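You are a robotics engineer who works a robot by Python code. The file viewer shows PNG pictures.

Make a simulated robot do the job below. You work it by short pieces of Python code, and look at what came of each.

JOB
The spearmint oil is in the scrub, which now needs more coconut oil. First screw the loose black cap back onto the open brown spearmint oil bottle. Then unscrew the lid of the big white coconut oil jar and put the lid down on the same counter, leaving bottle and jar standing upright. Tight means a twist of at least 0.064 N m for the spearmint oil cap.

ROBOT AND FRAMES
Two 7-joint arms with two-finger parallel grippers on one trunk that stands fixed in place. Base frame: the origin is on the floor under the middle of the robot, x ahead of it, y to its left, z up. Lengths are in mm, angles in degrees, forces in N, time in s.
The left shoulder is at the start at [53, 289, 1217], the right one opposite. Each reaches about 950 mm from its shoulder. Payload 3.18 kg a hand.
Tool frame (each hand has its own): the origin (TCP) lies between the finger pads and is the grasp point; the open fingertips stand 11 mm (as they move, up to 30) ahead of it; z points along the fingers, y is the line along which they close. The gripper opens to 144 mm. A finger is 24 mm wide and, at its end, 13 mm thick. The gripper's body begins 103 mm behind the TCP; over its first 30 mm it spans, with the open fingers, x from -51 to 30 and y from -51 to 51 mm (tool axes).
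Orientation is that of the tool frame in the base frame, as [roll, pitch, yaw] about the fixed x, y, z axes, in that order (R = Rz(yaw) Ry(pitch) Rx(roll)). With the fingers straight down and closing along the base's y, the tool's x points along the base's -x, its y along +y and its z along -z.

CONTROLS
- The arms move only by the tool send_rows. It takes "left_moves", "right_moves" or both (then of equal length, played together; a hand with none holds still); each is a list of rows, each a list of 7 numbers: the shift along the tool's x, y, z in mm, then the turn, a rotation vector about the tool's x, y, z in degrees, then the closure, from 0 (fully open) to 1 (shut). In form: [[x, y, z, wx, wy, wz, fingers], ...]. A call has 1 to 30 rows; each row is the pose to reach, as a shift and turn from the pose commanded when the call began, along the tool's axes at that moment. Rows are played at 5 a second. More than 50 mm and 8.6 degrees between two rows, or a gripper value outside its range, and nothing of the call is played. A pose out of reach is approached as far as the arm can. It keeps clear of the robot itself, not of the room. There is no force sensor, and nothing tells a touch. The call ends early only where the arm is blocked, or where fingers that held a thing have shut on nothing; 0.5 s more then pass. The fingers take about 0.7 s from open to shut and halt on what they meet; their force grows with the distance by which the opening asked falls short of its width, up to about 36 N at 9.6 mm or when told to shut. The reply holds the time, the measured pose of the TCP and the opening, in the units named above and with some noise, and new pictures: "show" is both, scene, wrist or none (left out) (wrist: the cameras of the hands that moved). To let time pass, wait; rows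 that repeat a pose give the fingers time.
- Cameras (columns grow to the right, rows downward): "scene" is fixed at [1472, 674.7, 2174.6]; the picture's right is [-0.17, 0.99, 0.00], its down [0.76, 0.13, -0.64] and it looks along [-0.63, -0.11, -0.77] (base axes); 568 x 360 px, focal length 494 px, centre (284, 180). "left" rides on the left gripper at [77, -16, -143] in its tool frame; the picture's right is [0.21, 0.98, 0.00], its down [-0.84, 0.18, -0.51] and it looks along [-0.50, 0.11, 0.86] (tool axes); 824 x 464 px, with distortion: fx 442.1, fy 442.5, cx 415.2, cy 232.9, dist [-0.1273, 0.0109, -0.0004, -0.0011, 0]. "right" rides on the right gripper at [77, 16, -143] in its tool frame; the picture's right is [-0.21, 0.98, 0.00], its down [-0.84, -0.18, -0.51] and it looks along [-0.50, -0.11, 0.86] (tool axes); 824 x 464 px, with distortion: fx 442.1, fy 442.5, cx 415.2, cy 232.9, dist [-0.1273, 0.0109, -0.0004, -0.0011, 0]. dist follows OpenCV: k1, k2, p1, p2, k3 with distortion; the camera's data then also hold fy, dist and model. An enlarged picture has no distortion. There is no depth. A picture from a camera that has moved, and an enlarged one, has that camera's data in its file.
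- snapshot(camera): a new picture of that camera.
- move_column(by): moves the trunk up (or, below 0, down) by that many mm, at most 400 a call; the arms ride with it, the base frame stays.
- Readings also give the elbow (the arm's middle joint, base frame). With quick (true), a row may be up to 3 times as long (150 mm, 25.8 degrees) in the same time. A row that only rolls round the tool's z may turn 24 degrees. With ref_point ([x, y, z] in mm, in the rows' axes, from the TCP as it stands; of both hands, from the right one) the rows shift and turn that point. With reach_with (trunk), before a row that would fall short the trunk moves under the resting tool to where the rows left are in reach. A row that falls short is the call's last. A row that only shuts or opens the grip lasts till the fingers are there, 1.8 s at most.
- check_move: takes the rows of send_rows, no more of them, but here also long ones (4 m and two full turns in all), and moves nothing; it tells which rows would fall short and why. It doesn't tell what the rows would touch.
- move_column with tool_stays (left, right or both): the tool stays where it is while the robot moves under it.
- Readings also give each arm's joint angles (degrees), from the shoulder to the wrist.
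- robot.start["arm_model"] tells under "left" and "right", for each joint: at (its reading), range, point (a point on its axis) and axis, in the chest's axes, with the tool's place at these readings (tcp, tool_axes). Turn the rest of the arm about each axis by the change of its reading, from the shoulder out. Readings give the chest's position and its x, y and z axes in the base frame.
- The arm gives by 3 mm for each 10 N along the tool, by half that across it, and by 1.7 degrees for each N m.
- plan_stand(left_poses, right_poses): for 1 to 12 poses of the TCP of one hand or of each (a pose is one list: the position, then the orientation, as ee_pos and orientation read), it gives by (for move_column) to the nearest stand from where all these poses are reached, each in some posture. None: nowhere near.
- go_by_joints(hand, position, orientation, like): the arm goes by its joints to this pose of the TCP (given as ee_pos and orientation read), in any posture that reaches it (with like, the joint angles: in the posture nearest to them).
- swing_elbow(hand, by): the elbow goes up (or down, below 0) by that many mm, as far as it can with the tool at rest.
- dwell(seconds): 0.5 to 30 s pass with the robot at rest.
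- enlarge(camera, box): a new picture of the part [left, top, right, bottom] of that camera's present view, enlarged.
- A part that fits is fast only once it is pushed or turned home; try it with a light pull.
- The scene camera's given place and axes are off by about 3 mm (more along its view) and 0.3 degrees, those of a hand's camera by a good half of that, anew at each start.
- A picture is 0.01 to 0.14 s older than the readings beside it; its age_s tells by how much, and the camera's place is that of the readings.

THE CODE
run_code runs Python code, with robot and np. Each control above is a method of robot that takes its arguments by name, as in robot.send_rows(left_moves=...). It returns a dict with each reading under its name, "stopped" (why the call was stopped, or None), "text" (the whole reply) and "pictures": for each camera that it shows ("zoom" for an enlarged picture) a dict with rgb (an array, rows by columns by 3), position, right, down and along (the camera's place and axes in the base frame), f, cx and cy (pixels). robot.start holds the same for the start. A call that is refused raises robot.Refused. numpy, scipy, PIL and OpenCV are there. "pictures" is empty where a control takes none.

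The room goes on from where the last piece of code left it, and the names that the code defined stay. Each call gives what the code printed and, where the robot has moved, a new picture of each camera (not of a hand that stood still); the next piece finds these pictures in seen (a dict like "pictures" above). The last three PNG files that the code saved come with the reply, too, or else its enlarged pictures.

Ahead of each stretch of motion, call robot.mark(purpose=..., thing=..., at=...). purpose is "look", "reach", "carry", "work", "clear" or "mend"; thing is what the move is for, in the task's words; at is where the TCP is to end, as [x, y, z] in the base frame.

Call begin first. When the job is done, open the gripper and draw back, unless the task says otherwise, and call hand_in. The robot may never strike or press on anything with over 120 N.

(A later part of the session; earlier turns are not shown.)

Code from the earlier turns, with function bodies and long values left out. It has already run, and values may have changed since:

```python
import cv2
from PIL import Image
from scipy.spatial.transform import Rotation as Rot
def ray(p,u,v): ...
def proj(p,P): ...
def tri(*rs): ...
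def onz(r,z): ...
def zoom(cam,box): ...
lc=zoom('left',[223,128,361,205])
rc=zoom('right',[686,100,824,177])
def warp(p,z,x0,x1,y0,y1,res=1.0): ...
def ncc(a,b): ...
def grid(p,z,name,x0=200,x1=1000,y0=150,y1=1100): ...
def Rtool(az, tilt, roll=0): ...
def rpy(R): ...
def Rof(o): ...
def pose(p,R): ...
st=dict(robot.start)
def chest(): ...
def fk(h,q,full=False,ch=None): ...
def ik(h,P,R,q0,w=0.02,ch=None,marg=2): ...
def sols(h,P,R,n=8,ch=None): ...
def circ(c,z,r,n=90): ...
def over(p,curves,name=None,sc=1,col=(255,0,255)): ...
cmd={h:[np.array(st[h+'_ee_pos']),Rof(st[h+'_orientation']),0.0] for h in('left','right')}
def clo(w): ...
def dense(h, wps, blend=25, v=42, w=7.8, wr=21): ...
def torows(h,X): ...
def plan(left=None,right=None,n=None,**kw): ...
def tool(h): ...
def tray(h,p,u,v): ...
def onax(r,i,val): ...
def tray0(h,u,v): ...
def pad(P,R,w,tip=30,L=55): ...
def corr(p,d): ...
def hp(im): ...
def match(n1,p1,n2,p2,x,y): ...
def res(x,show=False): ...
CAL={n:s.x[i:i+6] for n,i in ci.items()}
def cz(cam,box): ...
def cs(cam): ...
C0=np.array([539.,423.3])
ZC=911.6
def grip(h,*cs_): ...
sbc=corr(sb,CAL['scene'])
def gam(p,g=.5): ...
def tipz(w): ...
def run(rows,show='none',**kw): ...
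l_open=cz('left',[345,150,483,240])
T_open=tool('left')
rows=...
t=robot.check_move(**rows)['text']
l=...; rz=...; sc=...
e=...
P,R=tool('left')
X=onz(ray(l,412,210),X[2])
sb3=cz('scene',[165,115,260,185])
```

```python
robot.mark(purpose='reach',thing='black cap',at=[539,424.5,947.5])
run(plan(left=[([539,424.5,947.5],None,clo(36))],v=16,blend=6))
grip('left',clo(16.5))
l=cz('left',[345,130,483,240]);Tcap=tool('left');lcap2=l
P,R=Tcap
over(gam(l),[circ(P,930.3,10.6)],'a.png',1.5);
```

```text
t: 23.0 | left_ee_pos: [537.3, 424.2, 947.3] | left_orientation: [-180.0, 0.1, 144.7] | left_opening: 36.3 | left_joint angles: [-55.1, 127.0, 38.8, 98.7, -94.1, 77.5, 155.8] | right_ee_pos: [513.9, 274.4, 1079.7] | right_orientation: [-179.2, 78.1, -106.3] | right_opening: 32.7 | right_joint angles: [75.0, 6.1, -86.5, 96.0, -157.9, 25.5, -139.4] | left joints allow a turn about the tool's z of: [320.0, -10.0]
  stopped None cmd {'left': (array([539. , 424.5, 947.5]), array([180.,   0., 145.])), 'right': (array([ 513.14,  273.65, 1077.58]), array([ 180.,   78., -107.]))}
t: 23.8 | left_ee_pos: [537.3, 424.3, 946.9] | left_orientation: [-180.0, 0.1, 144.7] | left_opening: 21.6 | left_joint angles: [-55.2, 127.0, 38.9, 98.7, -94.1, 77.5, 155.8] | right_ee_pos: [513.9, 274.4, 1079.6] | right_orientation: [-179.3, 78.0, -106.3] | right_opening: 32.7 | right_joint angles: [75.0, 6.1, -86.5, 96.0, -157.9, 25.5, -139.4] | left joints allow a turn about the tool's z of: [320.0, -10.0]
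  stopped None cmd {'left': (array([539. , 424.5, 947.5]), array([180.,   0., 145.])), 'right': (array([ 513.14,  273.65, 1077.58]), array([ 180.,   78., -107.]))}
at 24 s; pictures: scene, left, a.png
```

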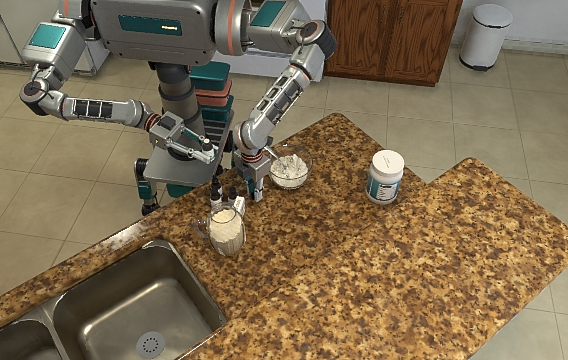

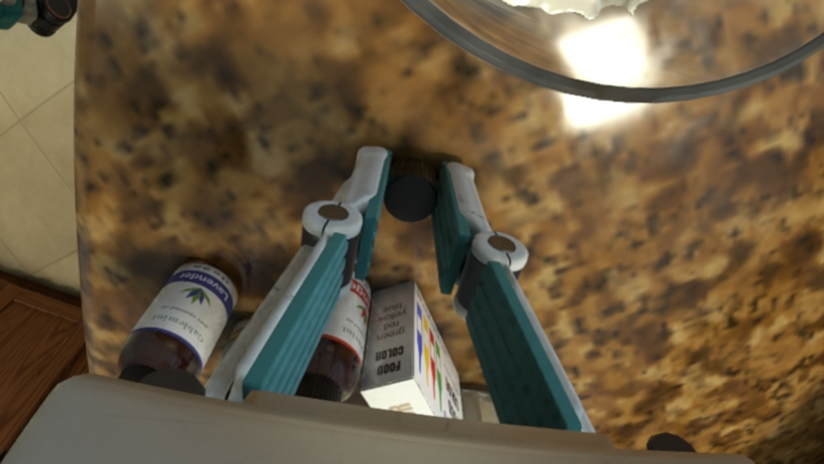

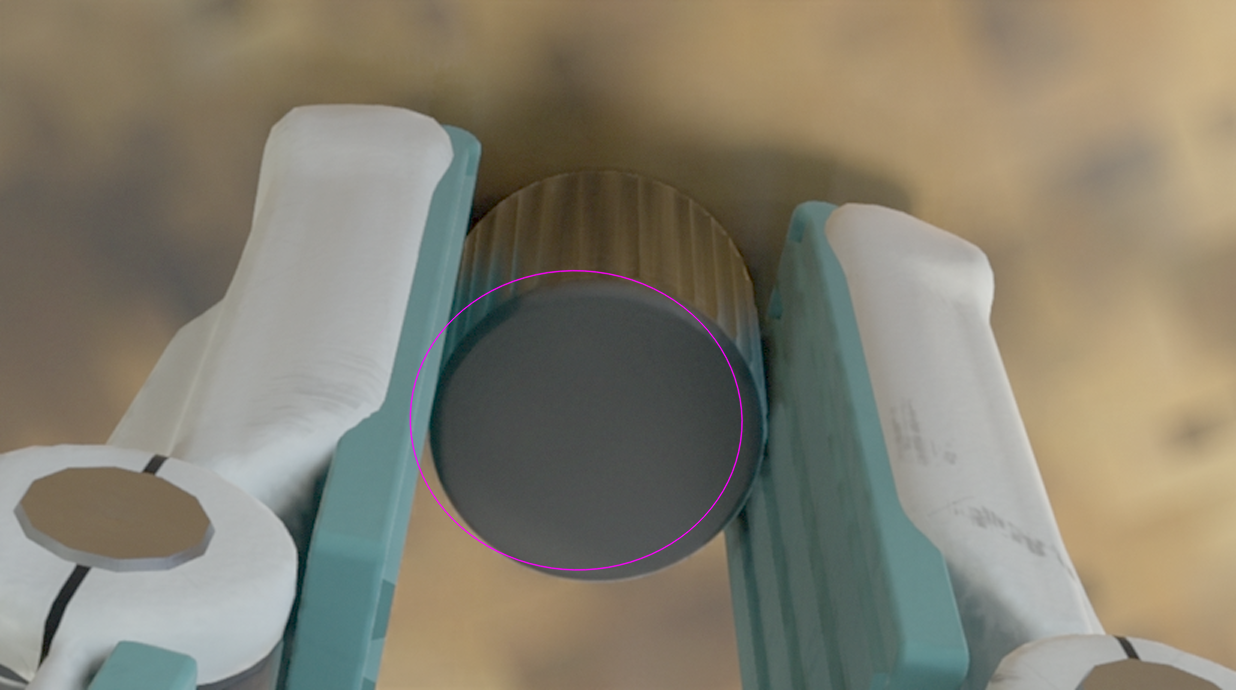

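```python
capT=onax(tray('left',lcap2,598/1.5,430/1.5),2,16.6);print('cap in tool',capT)
robot.mark(purpose='carry',thing='black cap',at=[516,284.5,1173])
rows=plan(left=[([539,424.5,1090],None,None),([535,405,1190],None,None),([515.7,284.5,1200],None,None),([515.7,284.5,1173],None,None)],v=36,blend=16)
t=robot.check_move(**rows)['text'];print(t,len(rows['left_moves']))
if t.startswith('every'):
    run(rows)
    l=cz('left',[345,130,483,240]);rz=cz('right',[370,270,510,400]);sc=cz('scene',[165,115,260,185])
    Image.fromarray(np.vstack([gam(l)['rgb'],gam(l_open)['rgb']])).save('a.png')
    Image.fromarray(gam(rz)['rgb']).save('b.png')
    Image.fromarray(cv2.resize(gam(sc,.7)['rgb'][40:220,170:350],None,fx=5,fy=5,interpolation=cv2.INTER_CUBIC)).save('c.png')
```

```text
cap in tool [-0.08  1.48 16.6 ]
every row is in reach 13
t: 26.9 | left_ee_pos: [514.3, 285.0, 1171.7] | left_orientation: [-180.0, 0.0, 144.7] | left_opening: 21.6 | left_joint angles: [-36.6, 141.6, 49.2, 98.5, -82.8, 100.2, 157.0] | right_ee_pos: [514.0, 274.3, 1080.1] | right_orientation: [-179.3, 78.0, -106.3] | right_opening: 32.7 | right_joint angles: [75.1, 6.1, -86.5, 96.0, -157.8, 25.6, -139.4] | left joints allow a turn about the tool's z of: [330.0, -10.0]
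  stopped None cmd {'left': (array([ 515.7,  284.5, 1173. ]), array([180.,   0., 145.])), 'right': (array([ 513.14,  273.65, 1077.58]), array([ 180.,   78., -107.]))}
at 27 s; pictures: scene, left, a.png, b.png, c.png
```

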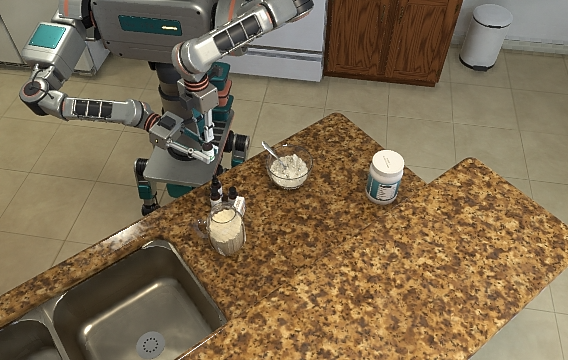

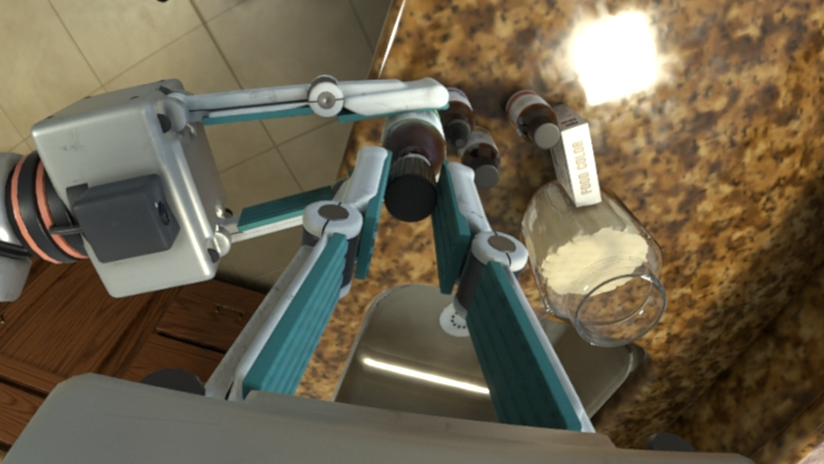

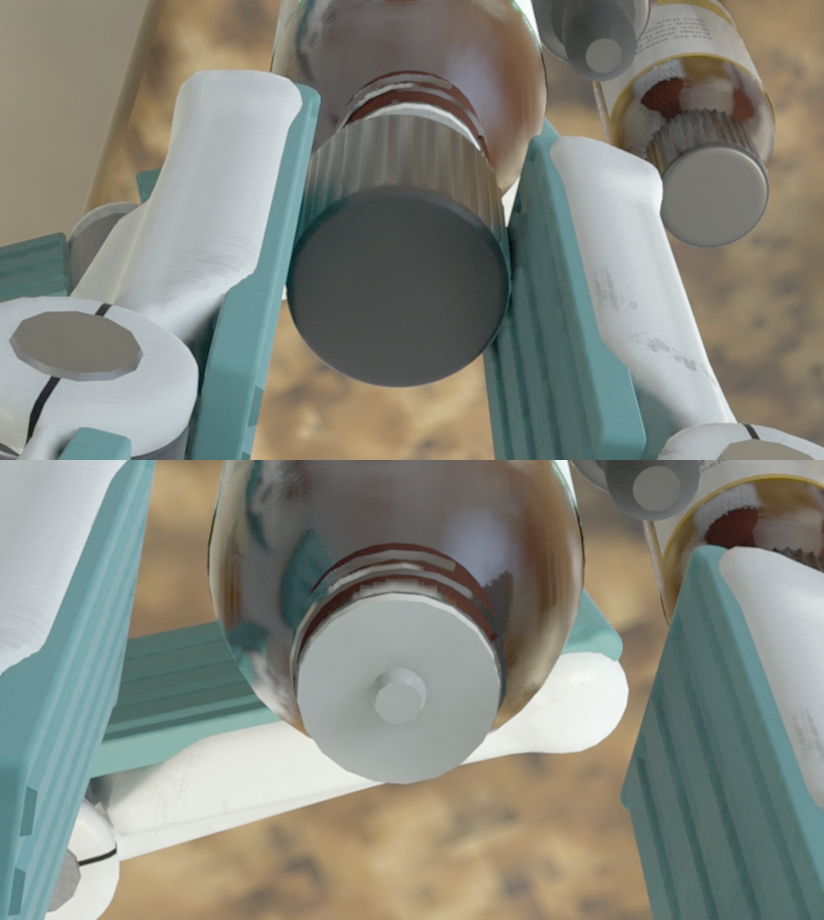

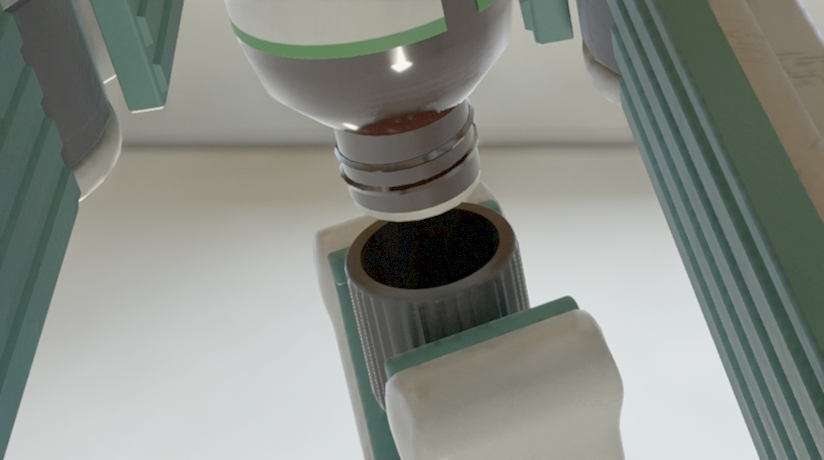

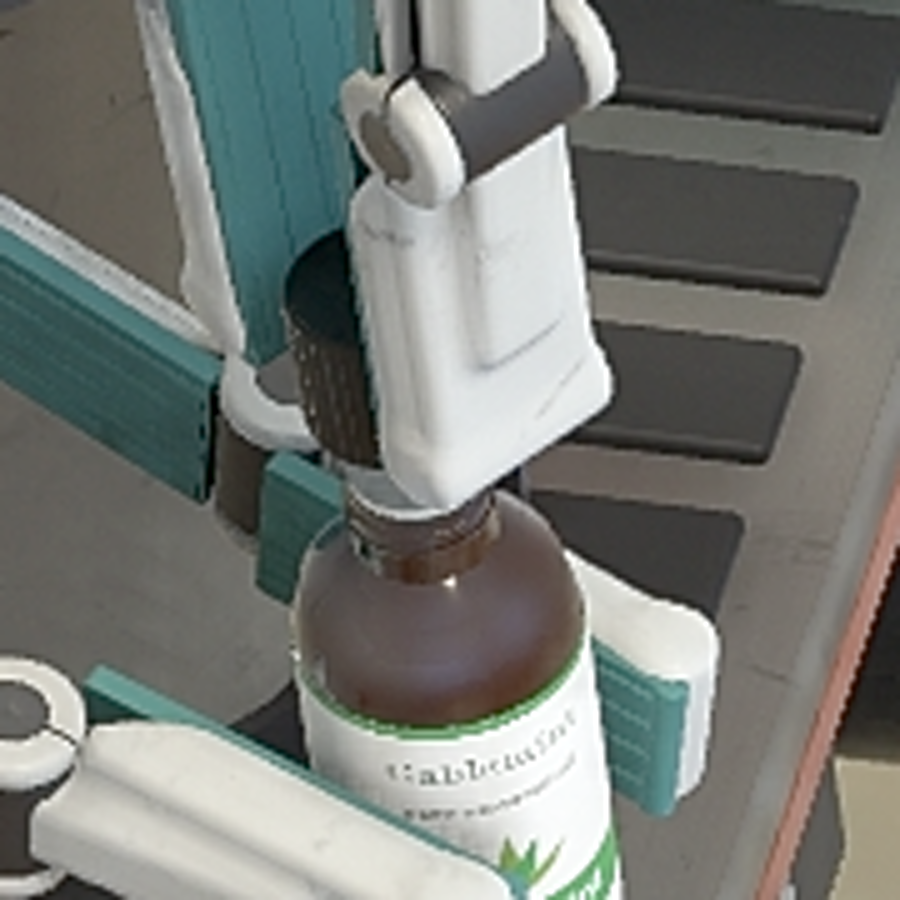

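```python
P,R=tool('left')
nk=onz(ray(l_open,399.5,228),1127.5);print('neck (left)',nk,T_open[1].T@(nk-T_open[0]))
cb=P+R@(capT+[0,0,18.3]);print('cap bottom (left)',cb)
def near(r,X):
    o,d=r;return o+d*((X-o)[:2]@d[:2])/(d[:2]@d[:2])
n2=near(ray(rz,413.5,184),nk);c2=near(ray(rz,430,248),cb);print(n2,c2,c2-n2)
A=over(gam(rz),[circ(n2,n2[2],8.1),circ(n2,c2[2],8.6),circ(n2,n2[2]-12,7.8)],sc=3)[200:1000,850:1750]
B=over(gam(l),[circ(nk,nk[2],8.1),circ(cb,cb[2],10.7)],sc=3)[0:800,800:1700]
Image.fromarray(np.hstack([A,B])).save('a.png')
```

```text
neck (left) [ 514.85  286.55 1127.5 ] [ 0.63  1.96 20.9 ]
cap bottom (left) [ 515.22  286.16 1136.8 ]
[ 516.84  285.72 1128.96] [ 516.38  285.68 1138.2 ] [-0.46 -0.04  9.24]
at 27 s; pictures: a.png
```

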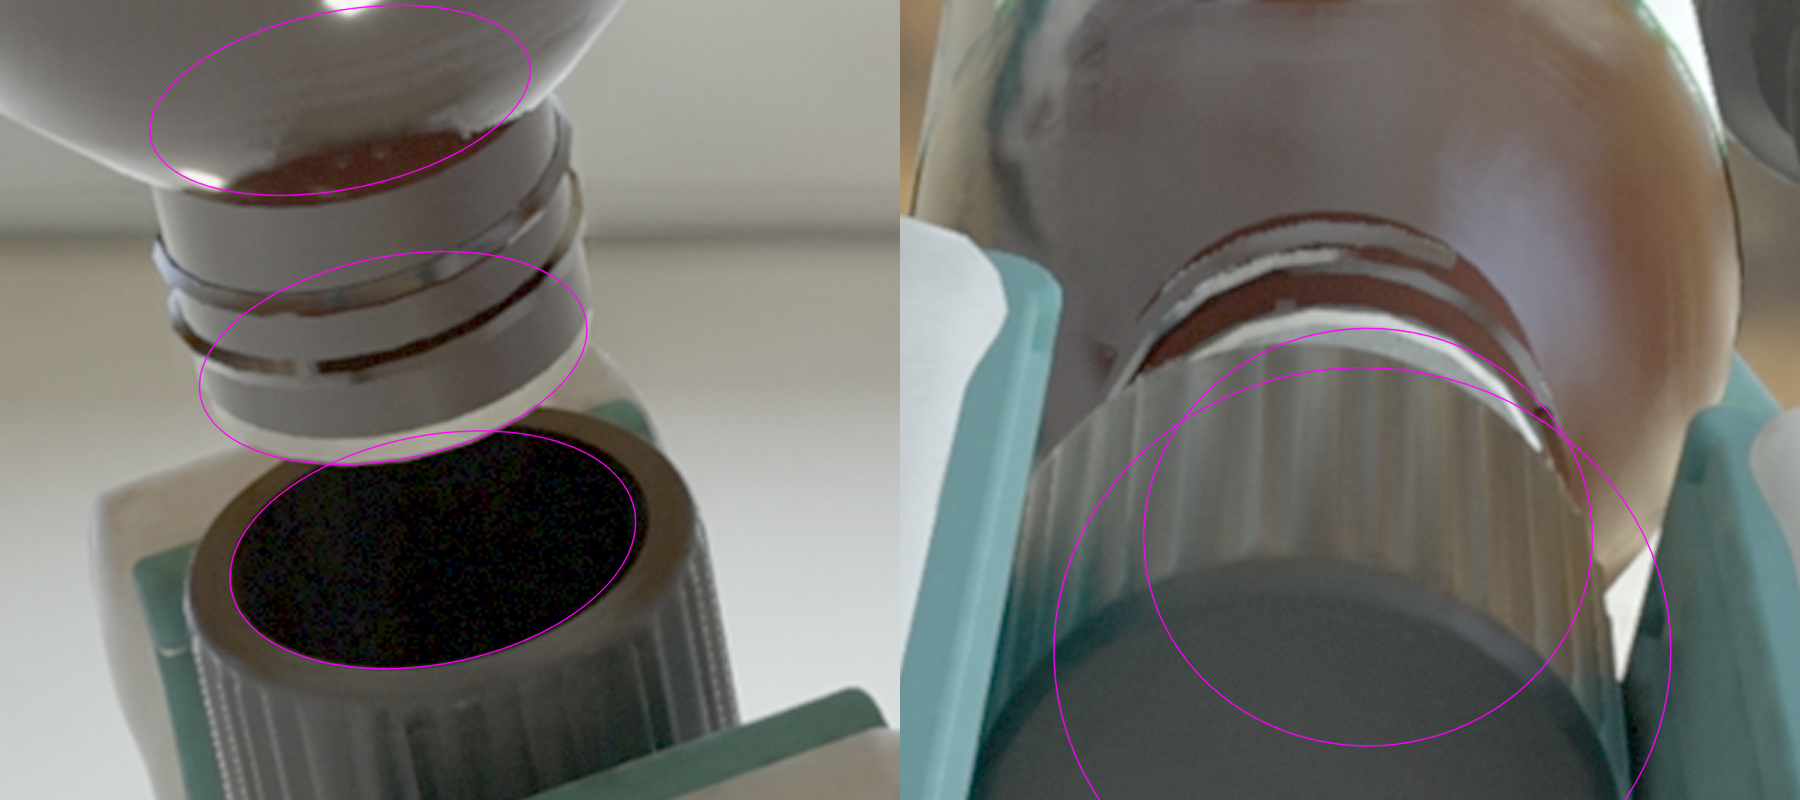

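```python
def view(tag=''):
    l=cz('left',[345,130,483,240]);rz=cz('right',[370,250,510,380])
    return np.hstack([gam(rz)['rgb'][::-1,::-1][:,130:680],gam(l)['rgb'][:,150:680]])
v0=view()
robot.mark(purpose='carry',thing='black cap',at=[515.7,284.7,1154.5])
run(plan(left=[([515.7,284.7,1154.5],None,None)],v=7,blend=4))
v1=view();Image.fromarray(np.vstack([v0,v1])).save('a.png')
```

```text
t: 28.3 | left_ee_pos: [515.0, 285.2, 1152.0] | left_orientation: [-179.9, 0.0, 144.7] | left_opening: 21.6 | left_joint angles: [-38.0, 141.1, 48.7, 99.9, -83.1, 97.6, 158.8] | right_ee_pos: [513.2, 273.8, 1080.3] | right_orientation: [-179.3, 78.1, -106.5] | right_opening: 32.7 | right_joint angles: [75.1, 6.1, -86.5, 96.0, -157.8, 25.5, -139.4] | left joints allow a turn about the tool's z of: [330.0, -10.0]
  stopped None cmd {'left': (array([ 515.7,  284.7, 1154.5]), array([180.,   0., 145.])), 'right': (array([ 513.14,  273.65, 1077.58]), array([ 180.,   78., -107.]))}
at 28 s; pictures: scene, left, a.png
```

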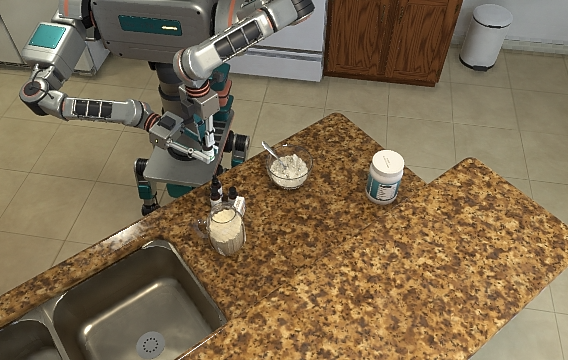

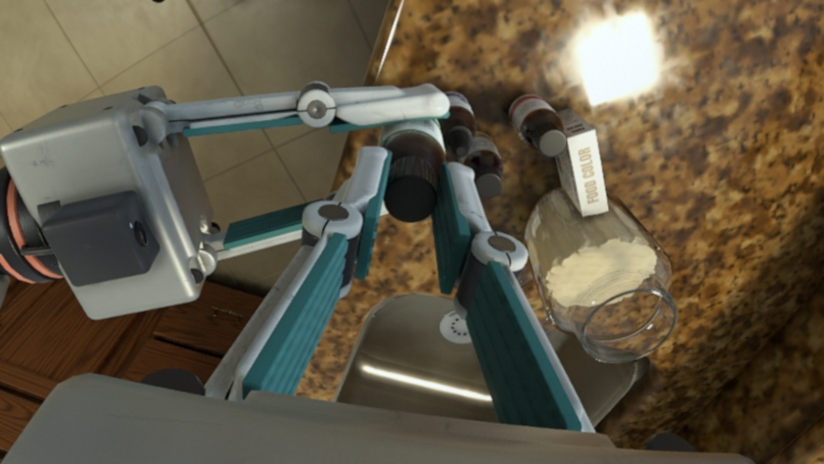

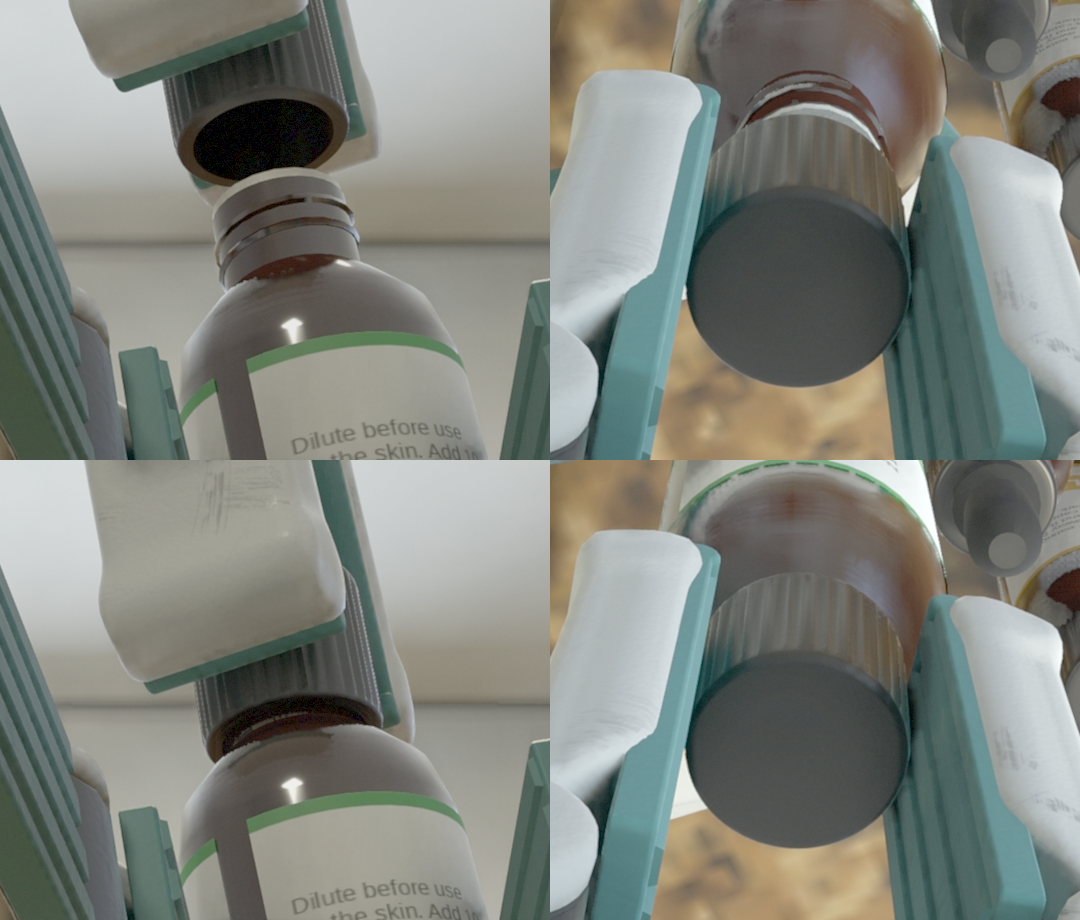

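```python
robot.mark(purpose='work',thing='black cap',at=[515.7,284.7,1150])
g=cmd['left'][2]
ang=[6,20,40,60,80,100,120,140,160];dz=[1.2,2.2,2.4,2.55,2.7,2.85,3.0,3.15,3.3]
run({'left_moves':[[0,0,d,0,0,a_,g] for d,a_ in zip(dz,ang)]})
v2=view();Image.fromarray(np.vstack([v1,v2])).save('a.png')
```

```text
t: 30.8 | left_ee_pos: [514.9, 286.0, 1150.4] | left_orientation: [179.8, -0.2, -15.3] | left_opening: 21.6 | left_joint angles: [-40.8, 139.2, 52.9, 100.2, -87.0, 100.4, -0.7] | right_ee_pos: [511.8, 275.1, 1079.0] | right_orientation: [-178.5, 78.1, -105.5] | right_opening: 32.7 | right_joint angles: [75.2, 6.0, -86.5, 96.1, -157.9, 25.7, -139.5] | left joints allow a turn about the tool's z of: [170.0, -170.0]
  stopped None cmd {'left': (array([ 515.7,  284.7, 1151.2]), array([180.,   0., -15.])), 'right': (array([ 513.14,  273.65, 1077.58]), array([ 180.,   78., -107.]))}
at 31 s; pictures: scene, left, a.png
```

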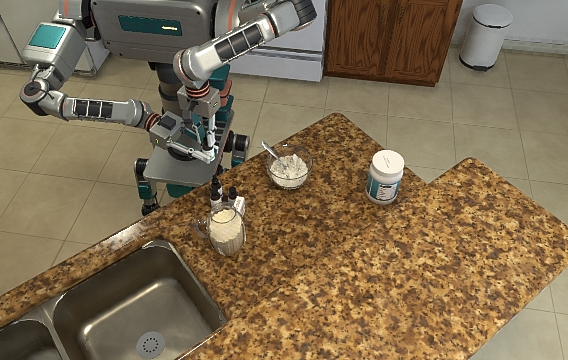

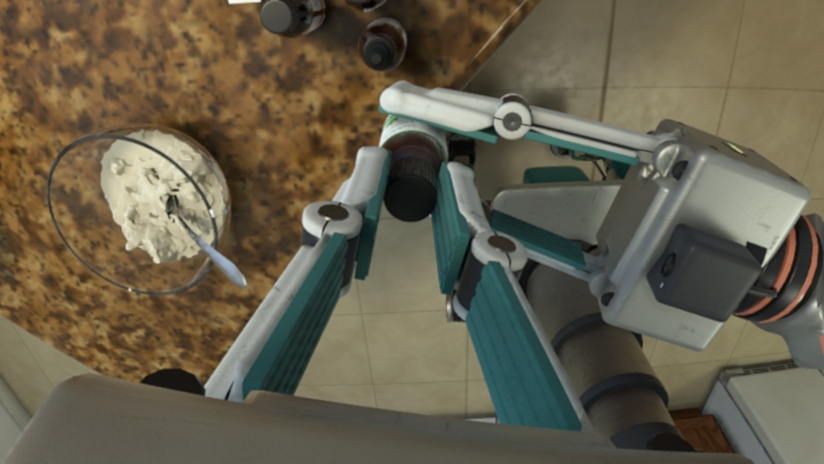

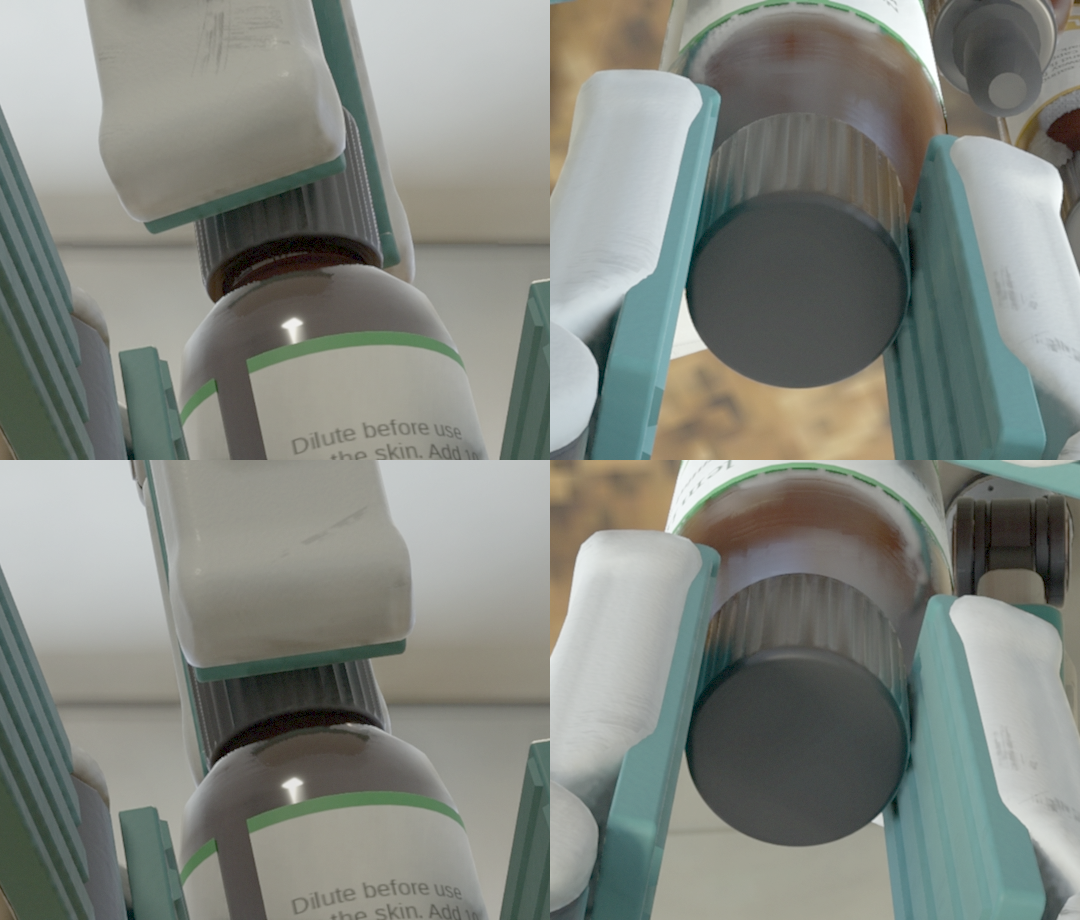

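```python
def ribs(): return gam(cz('left',[345,140,483,217]),.45)['rgb'][60:330,240:580]
rb0=ribs()
ang=[14,34,54,74,94,112,128,142,153,160]
run({'left_moves':[[0,0,1.0*a_/160,0,0,a_,g] for a_ in ang]})
v3=view();Image.fromarray(np.vstack([v2,v3])).save('a.png')
rb1=ribs();Image.fromarray(cv2.resize(np.vstack([rb0[:170],rb1[:170]]),None,fx=3,fy=3,interpolation=cv2.INTER_CUBIC)).save('b.png')
```

```text
t: 33.4 | left_ee_pos: [514.4, 284.5, 1148.8] | left_orientation: [179.9, 0.1, -175.1] | left_opening: 21.6 | left_joint angles: [-41.5, 139.0, 53.6, 100.4, -87.8, 100.7, -160.1] | right_ee_pos: [513.4, 273.9, 1078.2] | right_orientation: [179.9, 78.0, -107.2] | right_opening: 32.7 | right_joint angles: [75.0, 6.1, -86.5, 95.9, -157.8, 25.5, -139.4] | left joints allow a turn about the tool's z of: [10.0, -330.0]
  stopped None cmd {'left': (array([ 515.7,  284.7, 1150.2]), array([-180.,    0., -175.])), 'right': (array([ 513.14,  273.65, 1077.58]), array([ 180.,   78., -107.]))}
at 33 s; pictures: scene, left, a.png, b.png
```

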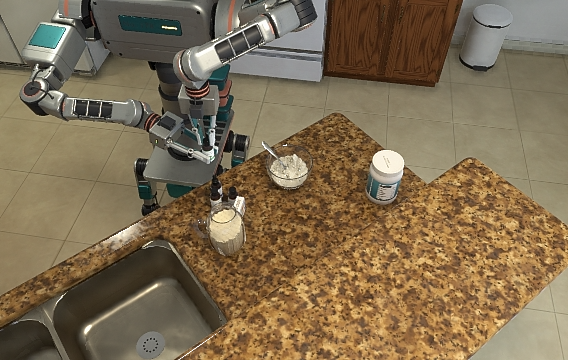

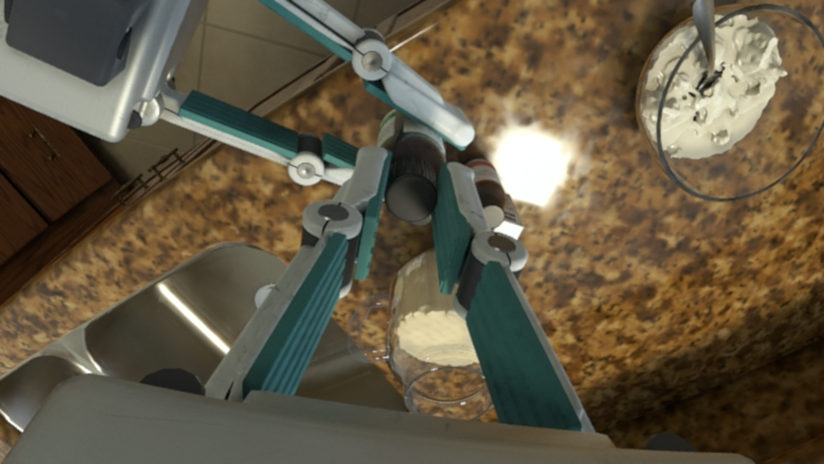

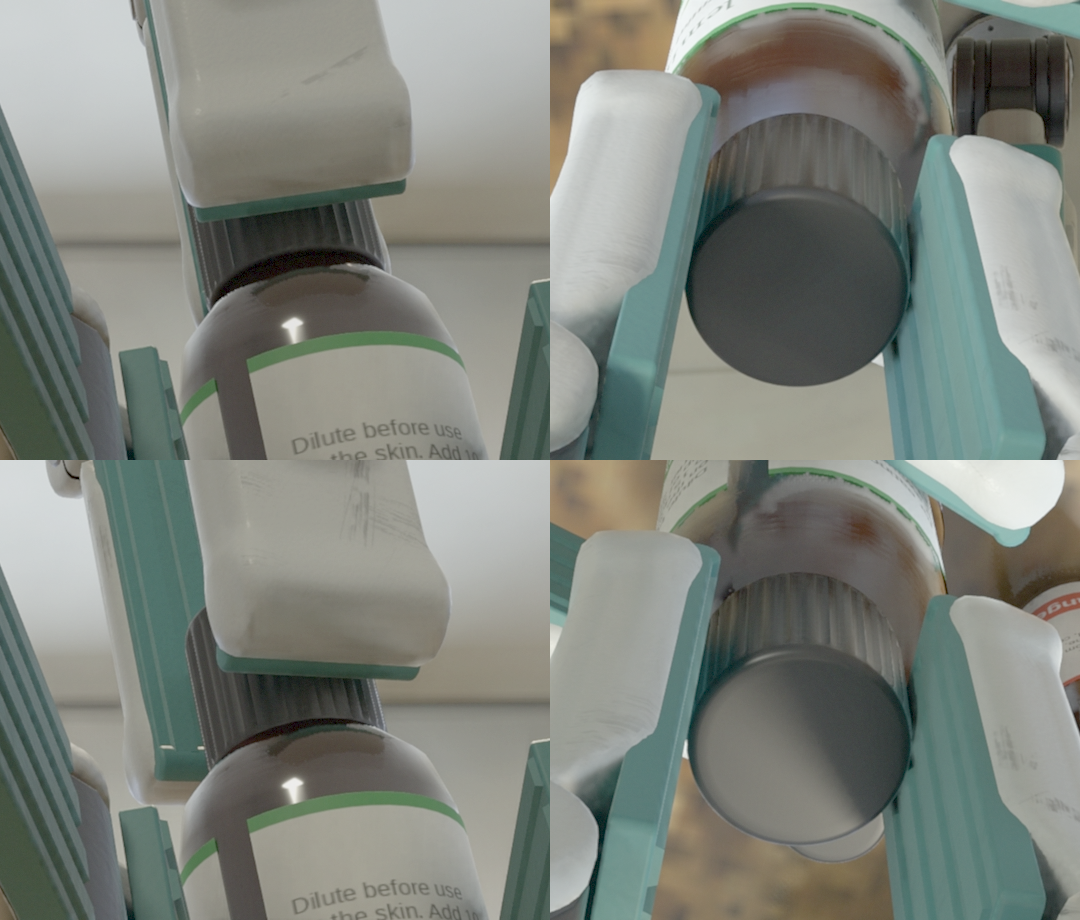

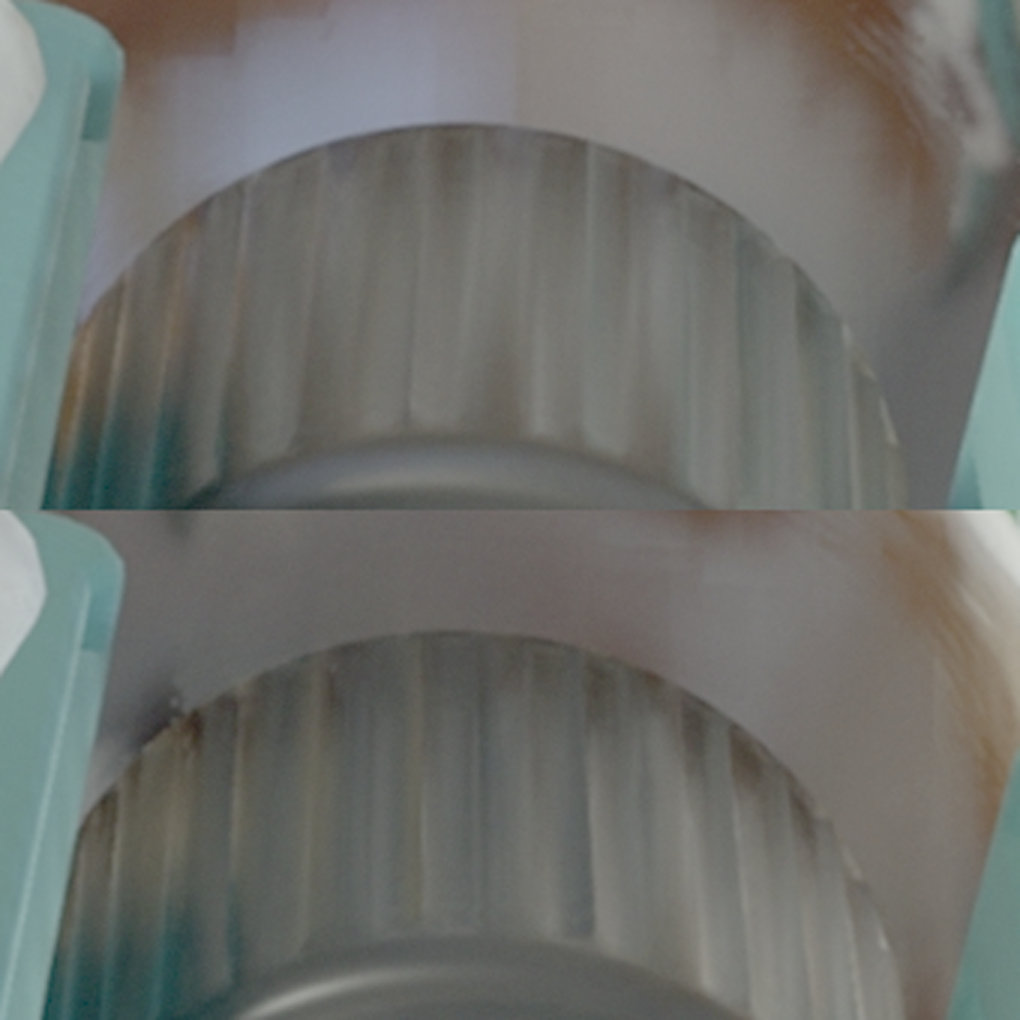

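```python
robot.mark(purpose='work',thing='black cap',at=[515.7,284.7,1149])
o=clo(36)
back=[14,36,58,80,102,124,146,168,190,208,220]
run({'left_moves':[[0,0,0,0,0,0,o]]+[[0,0,0,0,0,-a_,o] for a_ in back]})
v4=view()
grip('left',g)
v5=view();rb2=ribs()
Image.fromarray(np.vstack([v4,v5])).save('a.png')
```

```text
t: 36.6 | left_ee_pos: [514.4, 285.0, 1149.2] | left_orientation: [-179.8, -0.1, 45.0] | left_opening: 36.0 | left_joint angles: [-40.0, 140.1, 51.3, 100.1, -85.8, 99.4, 59.5] | right_ee_pos: [513.1, 273.6, 1078.2] | right_orientation: [-179.3, 78.0, -106.3] | right_opening: 32.7 | right_joint angles: [75.1, 6.1, -86.5, 96.0, -157.8, 25.6, -139.4] | left joints allow a turn about the tool's z of: [230.0, -110.0]
  stopped None cmd {'left': (array([ 515.7,  284.7, 1150.2]), array([180.,   0.,  45.])), 'right': (array([ 513.14,  273.65, 1077.58]), array([ 180.,   78., -107.]))}
t: 37.4 | left_ee_pos: [514.4, 284.8, 1149.2] | left_orientation: [-179.9, -0.1, 45.0] | left_opening: 20.8 | left_joint angles: [-40.0, 140.0, 51.3, 100.2, -85.7, 99.3, 59.6] | right_ee_pos: [511.6, 274.9, 1079.0] | right_orientation: [-178.8, 78.1, -105.7] | right_opening: 32.7 | right_joint angles: [75.2, 6.0, -86.6, 96.0, -157.8, 25.6, -139.5] | left joints allow a turn about the tool's z of: [230.0, -110.0]
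  stopped None cmd {'left': (array([ 515.7,  284.7, 1150.2]), array([180.,   0.,  45.])), 'right': (array([ 513.14,  273.65, 1077.58]), array([ 180.,   78., -107.]))}
at 37 s; pictures: scene, left, a.png
```

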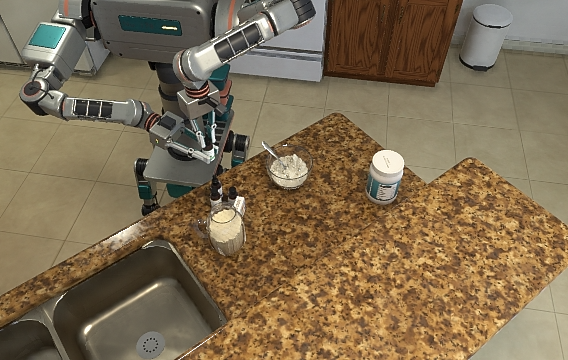

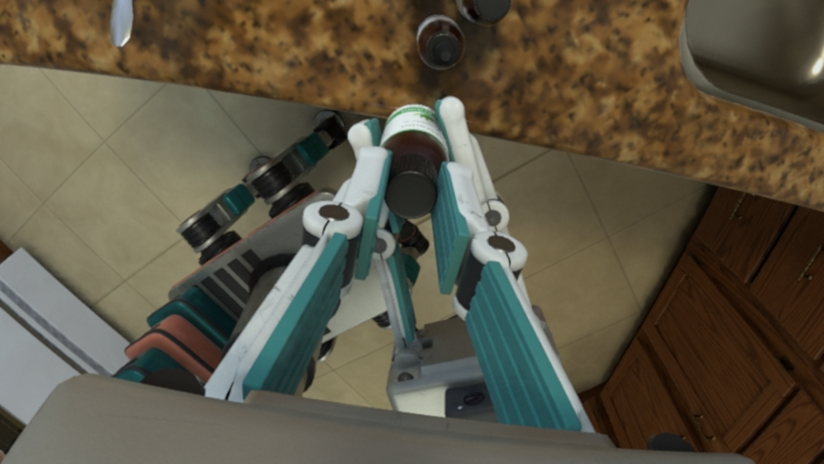

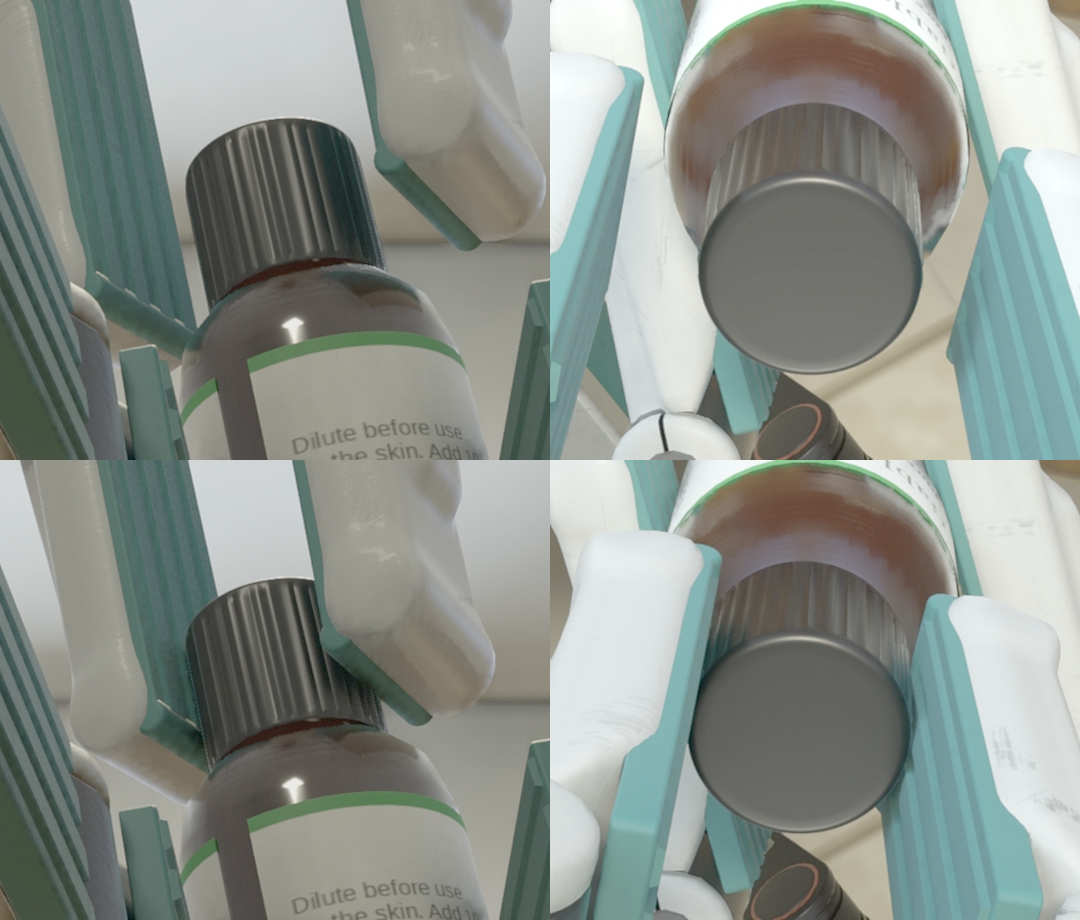

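```python
def twist(h,angs,dz=0,ref=(0,0,0),shift=(0,0,0),g=None):
    g=cmd[h][2] if g is None else g;ref=np.array(ref,float);rows=[]
    for a_ in angs:
        f=a_/angs[-1];d=ref-Rot.from_euler('z',a_,degrees=True).apply(ref)+f*(np.array(shift)+[0,0,dz])
        rows.append([*map(float,d),0,0,float(a_),float(g)])
    return {h+'_moves':rows}
run(twist('left',[10,27,45,63,80,95,105,110],0.6,ref=(1,0,0),shift=(0,0.8,0)))
v6=view();Image.fromarray(np.vstack([v5,v6])).save('a.png')
rb3=ribs();Image.fromarray(cv2.resize(np.vstack([rb2[:170],rb3[:170]]),None,fx=3,fy=3,interpolation=cv2.INTER_CUBIC)).save('b.png')
```

```text
t: 39.6 | left_ee_pos: [516.2, 285.2, 1149.0] | left_orientation: [179.9, -0.2, -65.1] | left_opening: 20.8 | left_joint angles: [-41.2, 139.1, 53.0, 100.2, -87.1, 100.2, -50.4] | right_ee_pos: [513.2, 274.3, 1078.6] | right_orientation: [-179.5, 77.8, -106.5] | right_opening: 32.7 | right_joint angles: [75.4, 6.0, -86.6, 96.0, -157.6, 25.8, -139.4] | left joints allow a turn about the tool's z of: [120.0, -220.0]
  stopped None cmd {'left': (array([ 516.55,  285.75, 1149.6 ]), array([180.,   0., -65.])), 'right': (array([ 513.14,  273.65, 1077.58]), array([ 180.,   78., -107.]))}
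at 40 s; pictures: scene, left, a.png, b.png
```

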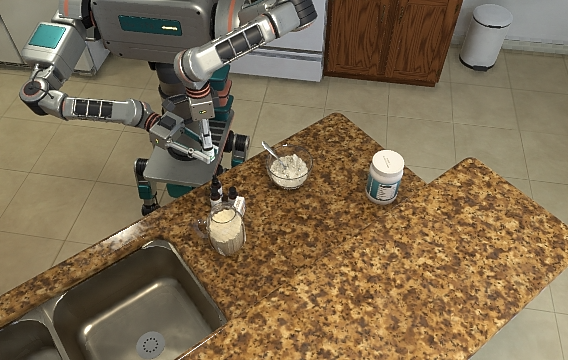

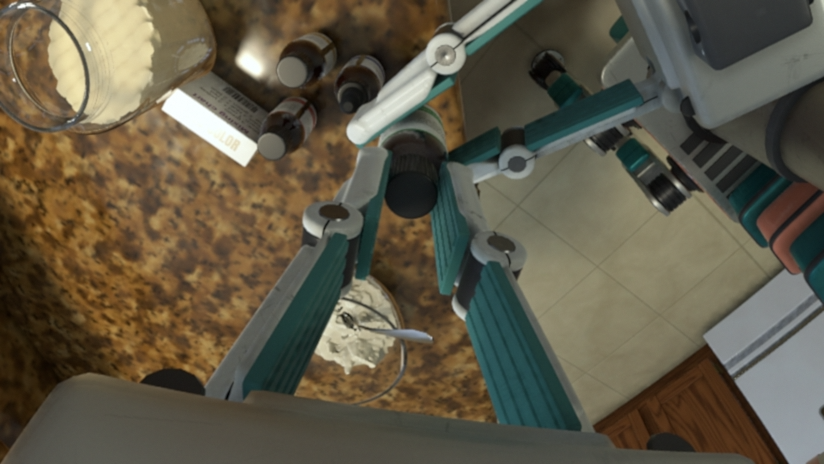

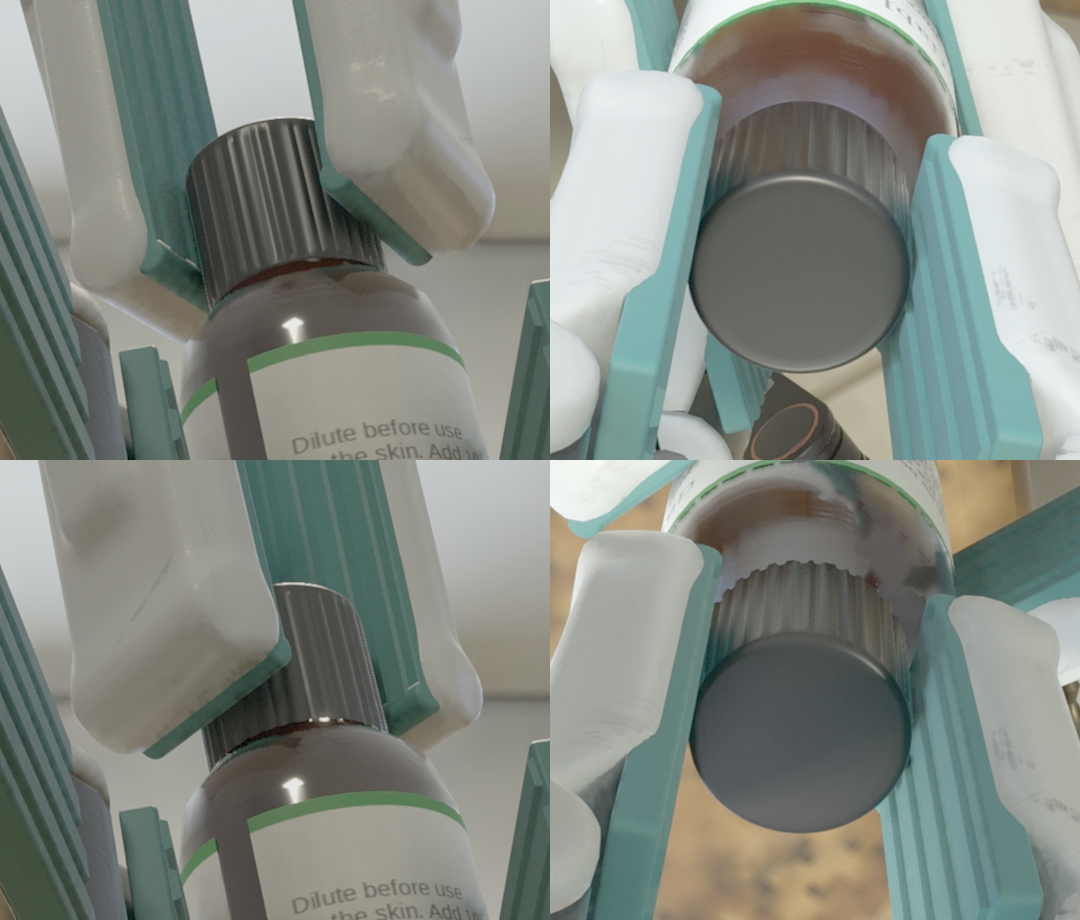

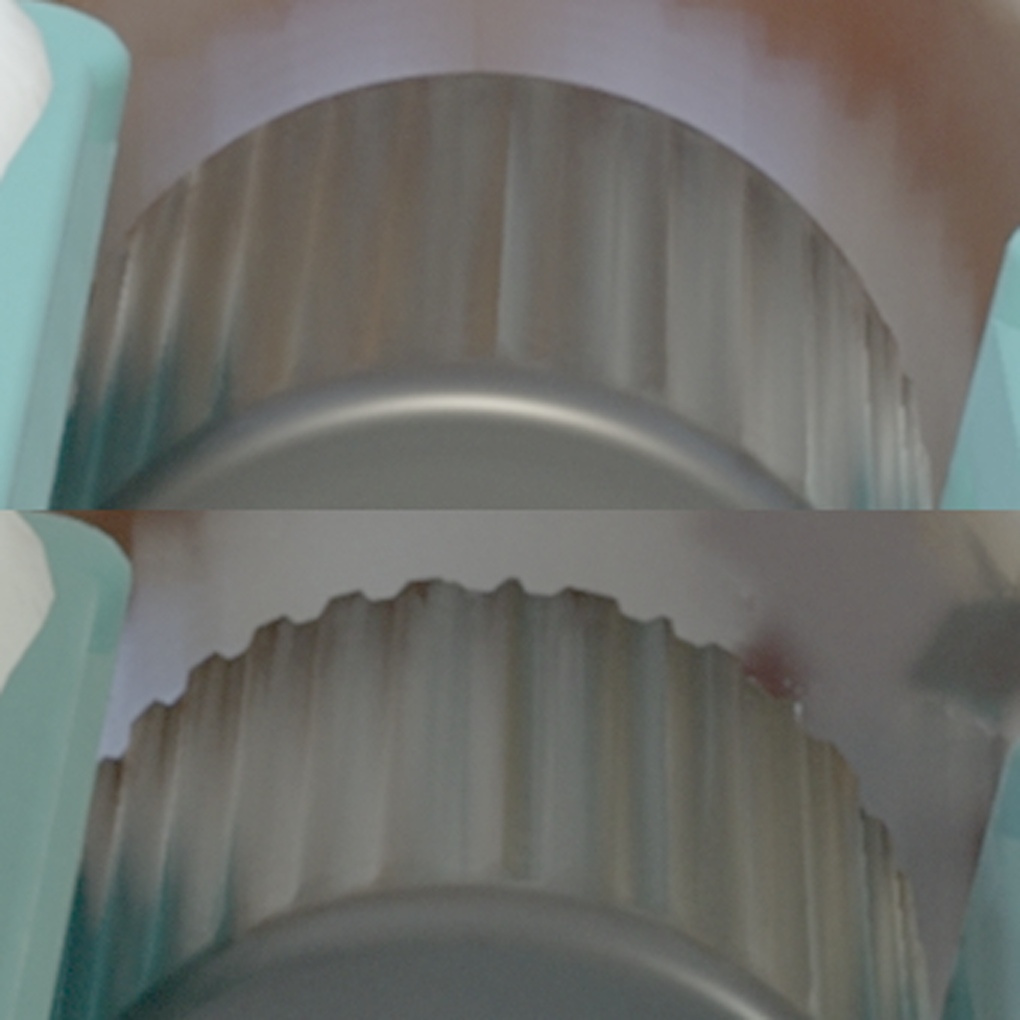

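```python
def rcap(): return gam(cz('right',[375,280,513,357]),.5)['rgb'][::-1,::-1][:,200:650]
q0=rcap()
run(twist('left',[10,25,40,54,65,70],0.4,ref=(1,0,0)))
q1=rcap();Image.fromarray(cv2.resize(np.hstack([q0,q1]),None,fx=1.8,fy=1.8,interpolation=cv2.INTER_CUBIC)).save('a.png')
rb4=ribs();Image.fromarray(cv2.resize(np.vstack([rb3[:170],rb4[:170]]),None,fx=3,fy=3,interpolation=cv2.INTER_CUBIC)).save('b.png')
```

```text
t: 41.4 | left_ee_pos: [517.4, 286.3, 1148.1] | left_orientation: [-179.8, 0.0, -134.9] | left_opening: 21.5 | left_joint angles: [-41.3, 139.1, 53.2, 99.9, -87.5, 100.5, -120.4] | right_ee_pos: [513.0, 274.0, 1078.6] | right_orientation: [-179.4, 78.1, -106.7] | right_opening: 32.7 | right_joint angles: [75.0, 6.0, -86.3, 96.2, -158.2, 26.0, -139.4] | left joints allow a turn about the tool's z of: [50.0, -290.0]
  stopped None cmd {'left': (array([ 517.68,  285.55, 1149.2 ]), array([-180.,    0., -135.])), 'right': (array([ 513.14,  273.65, 1077.58]), array([ 180.,   78., -107.]))}
at 41 s; pictures: scene, left, a.png, b.png
```

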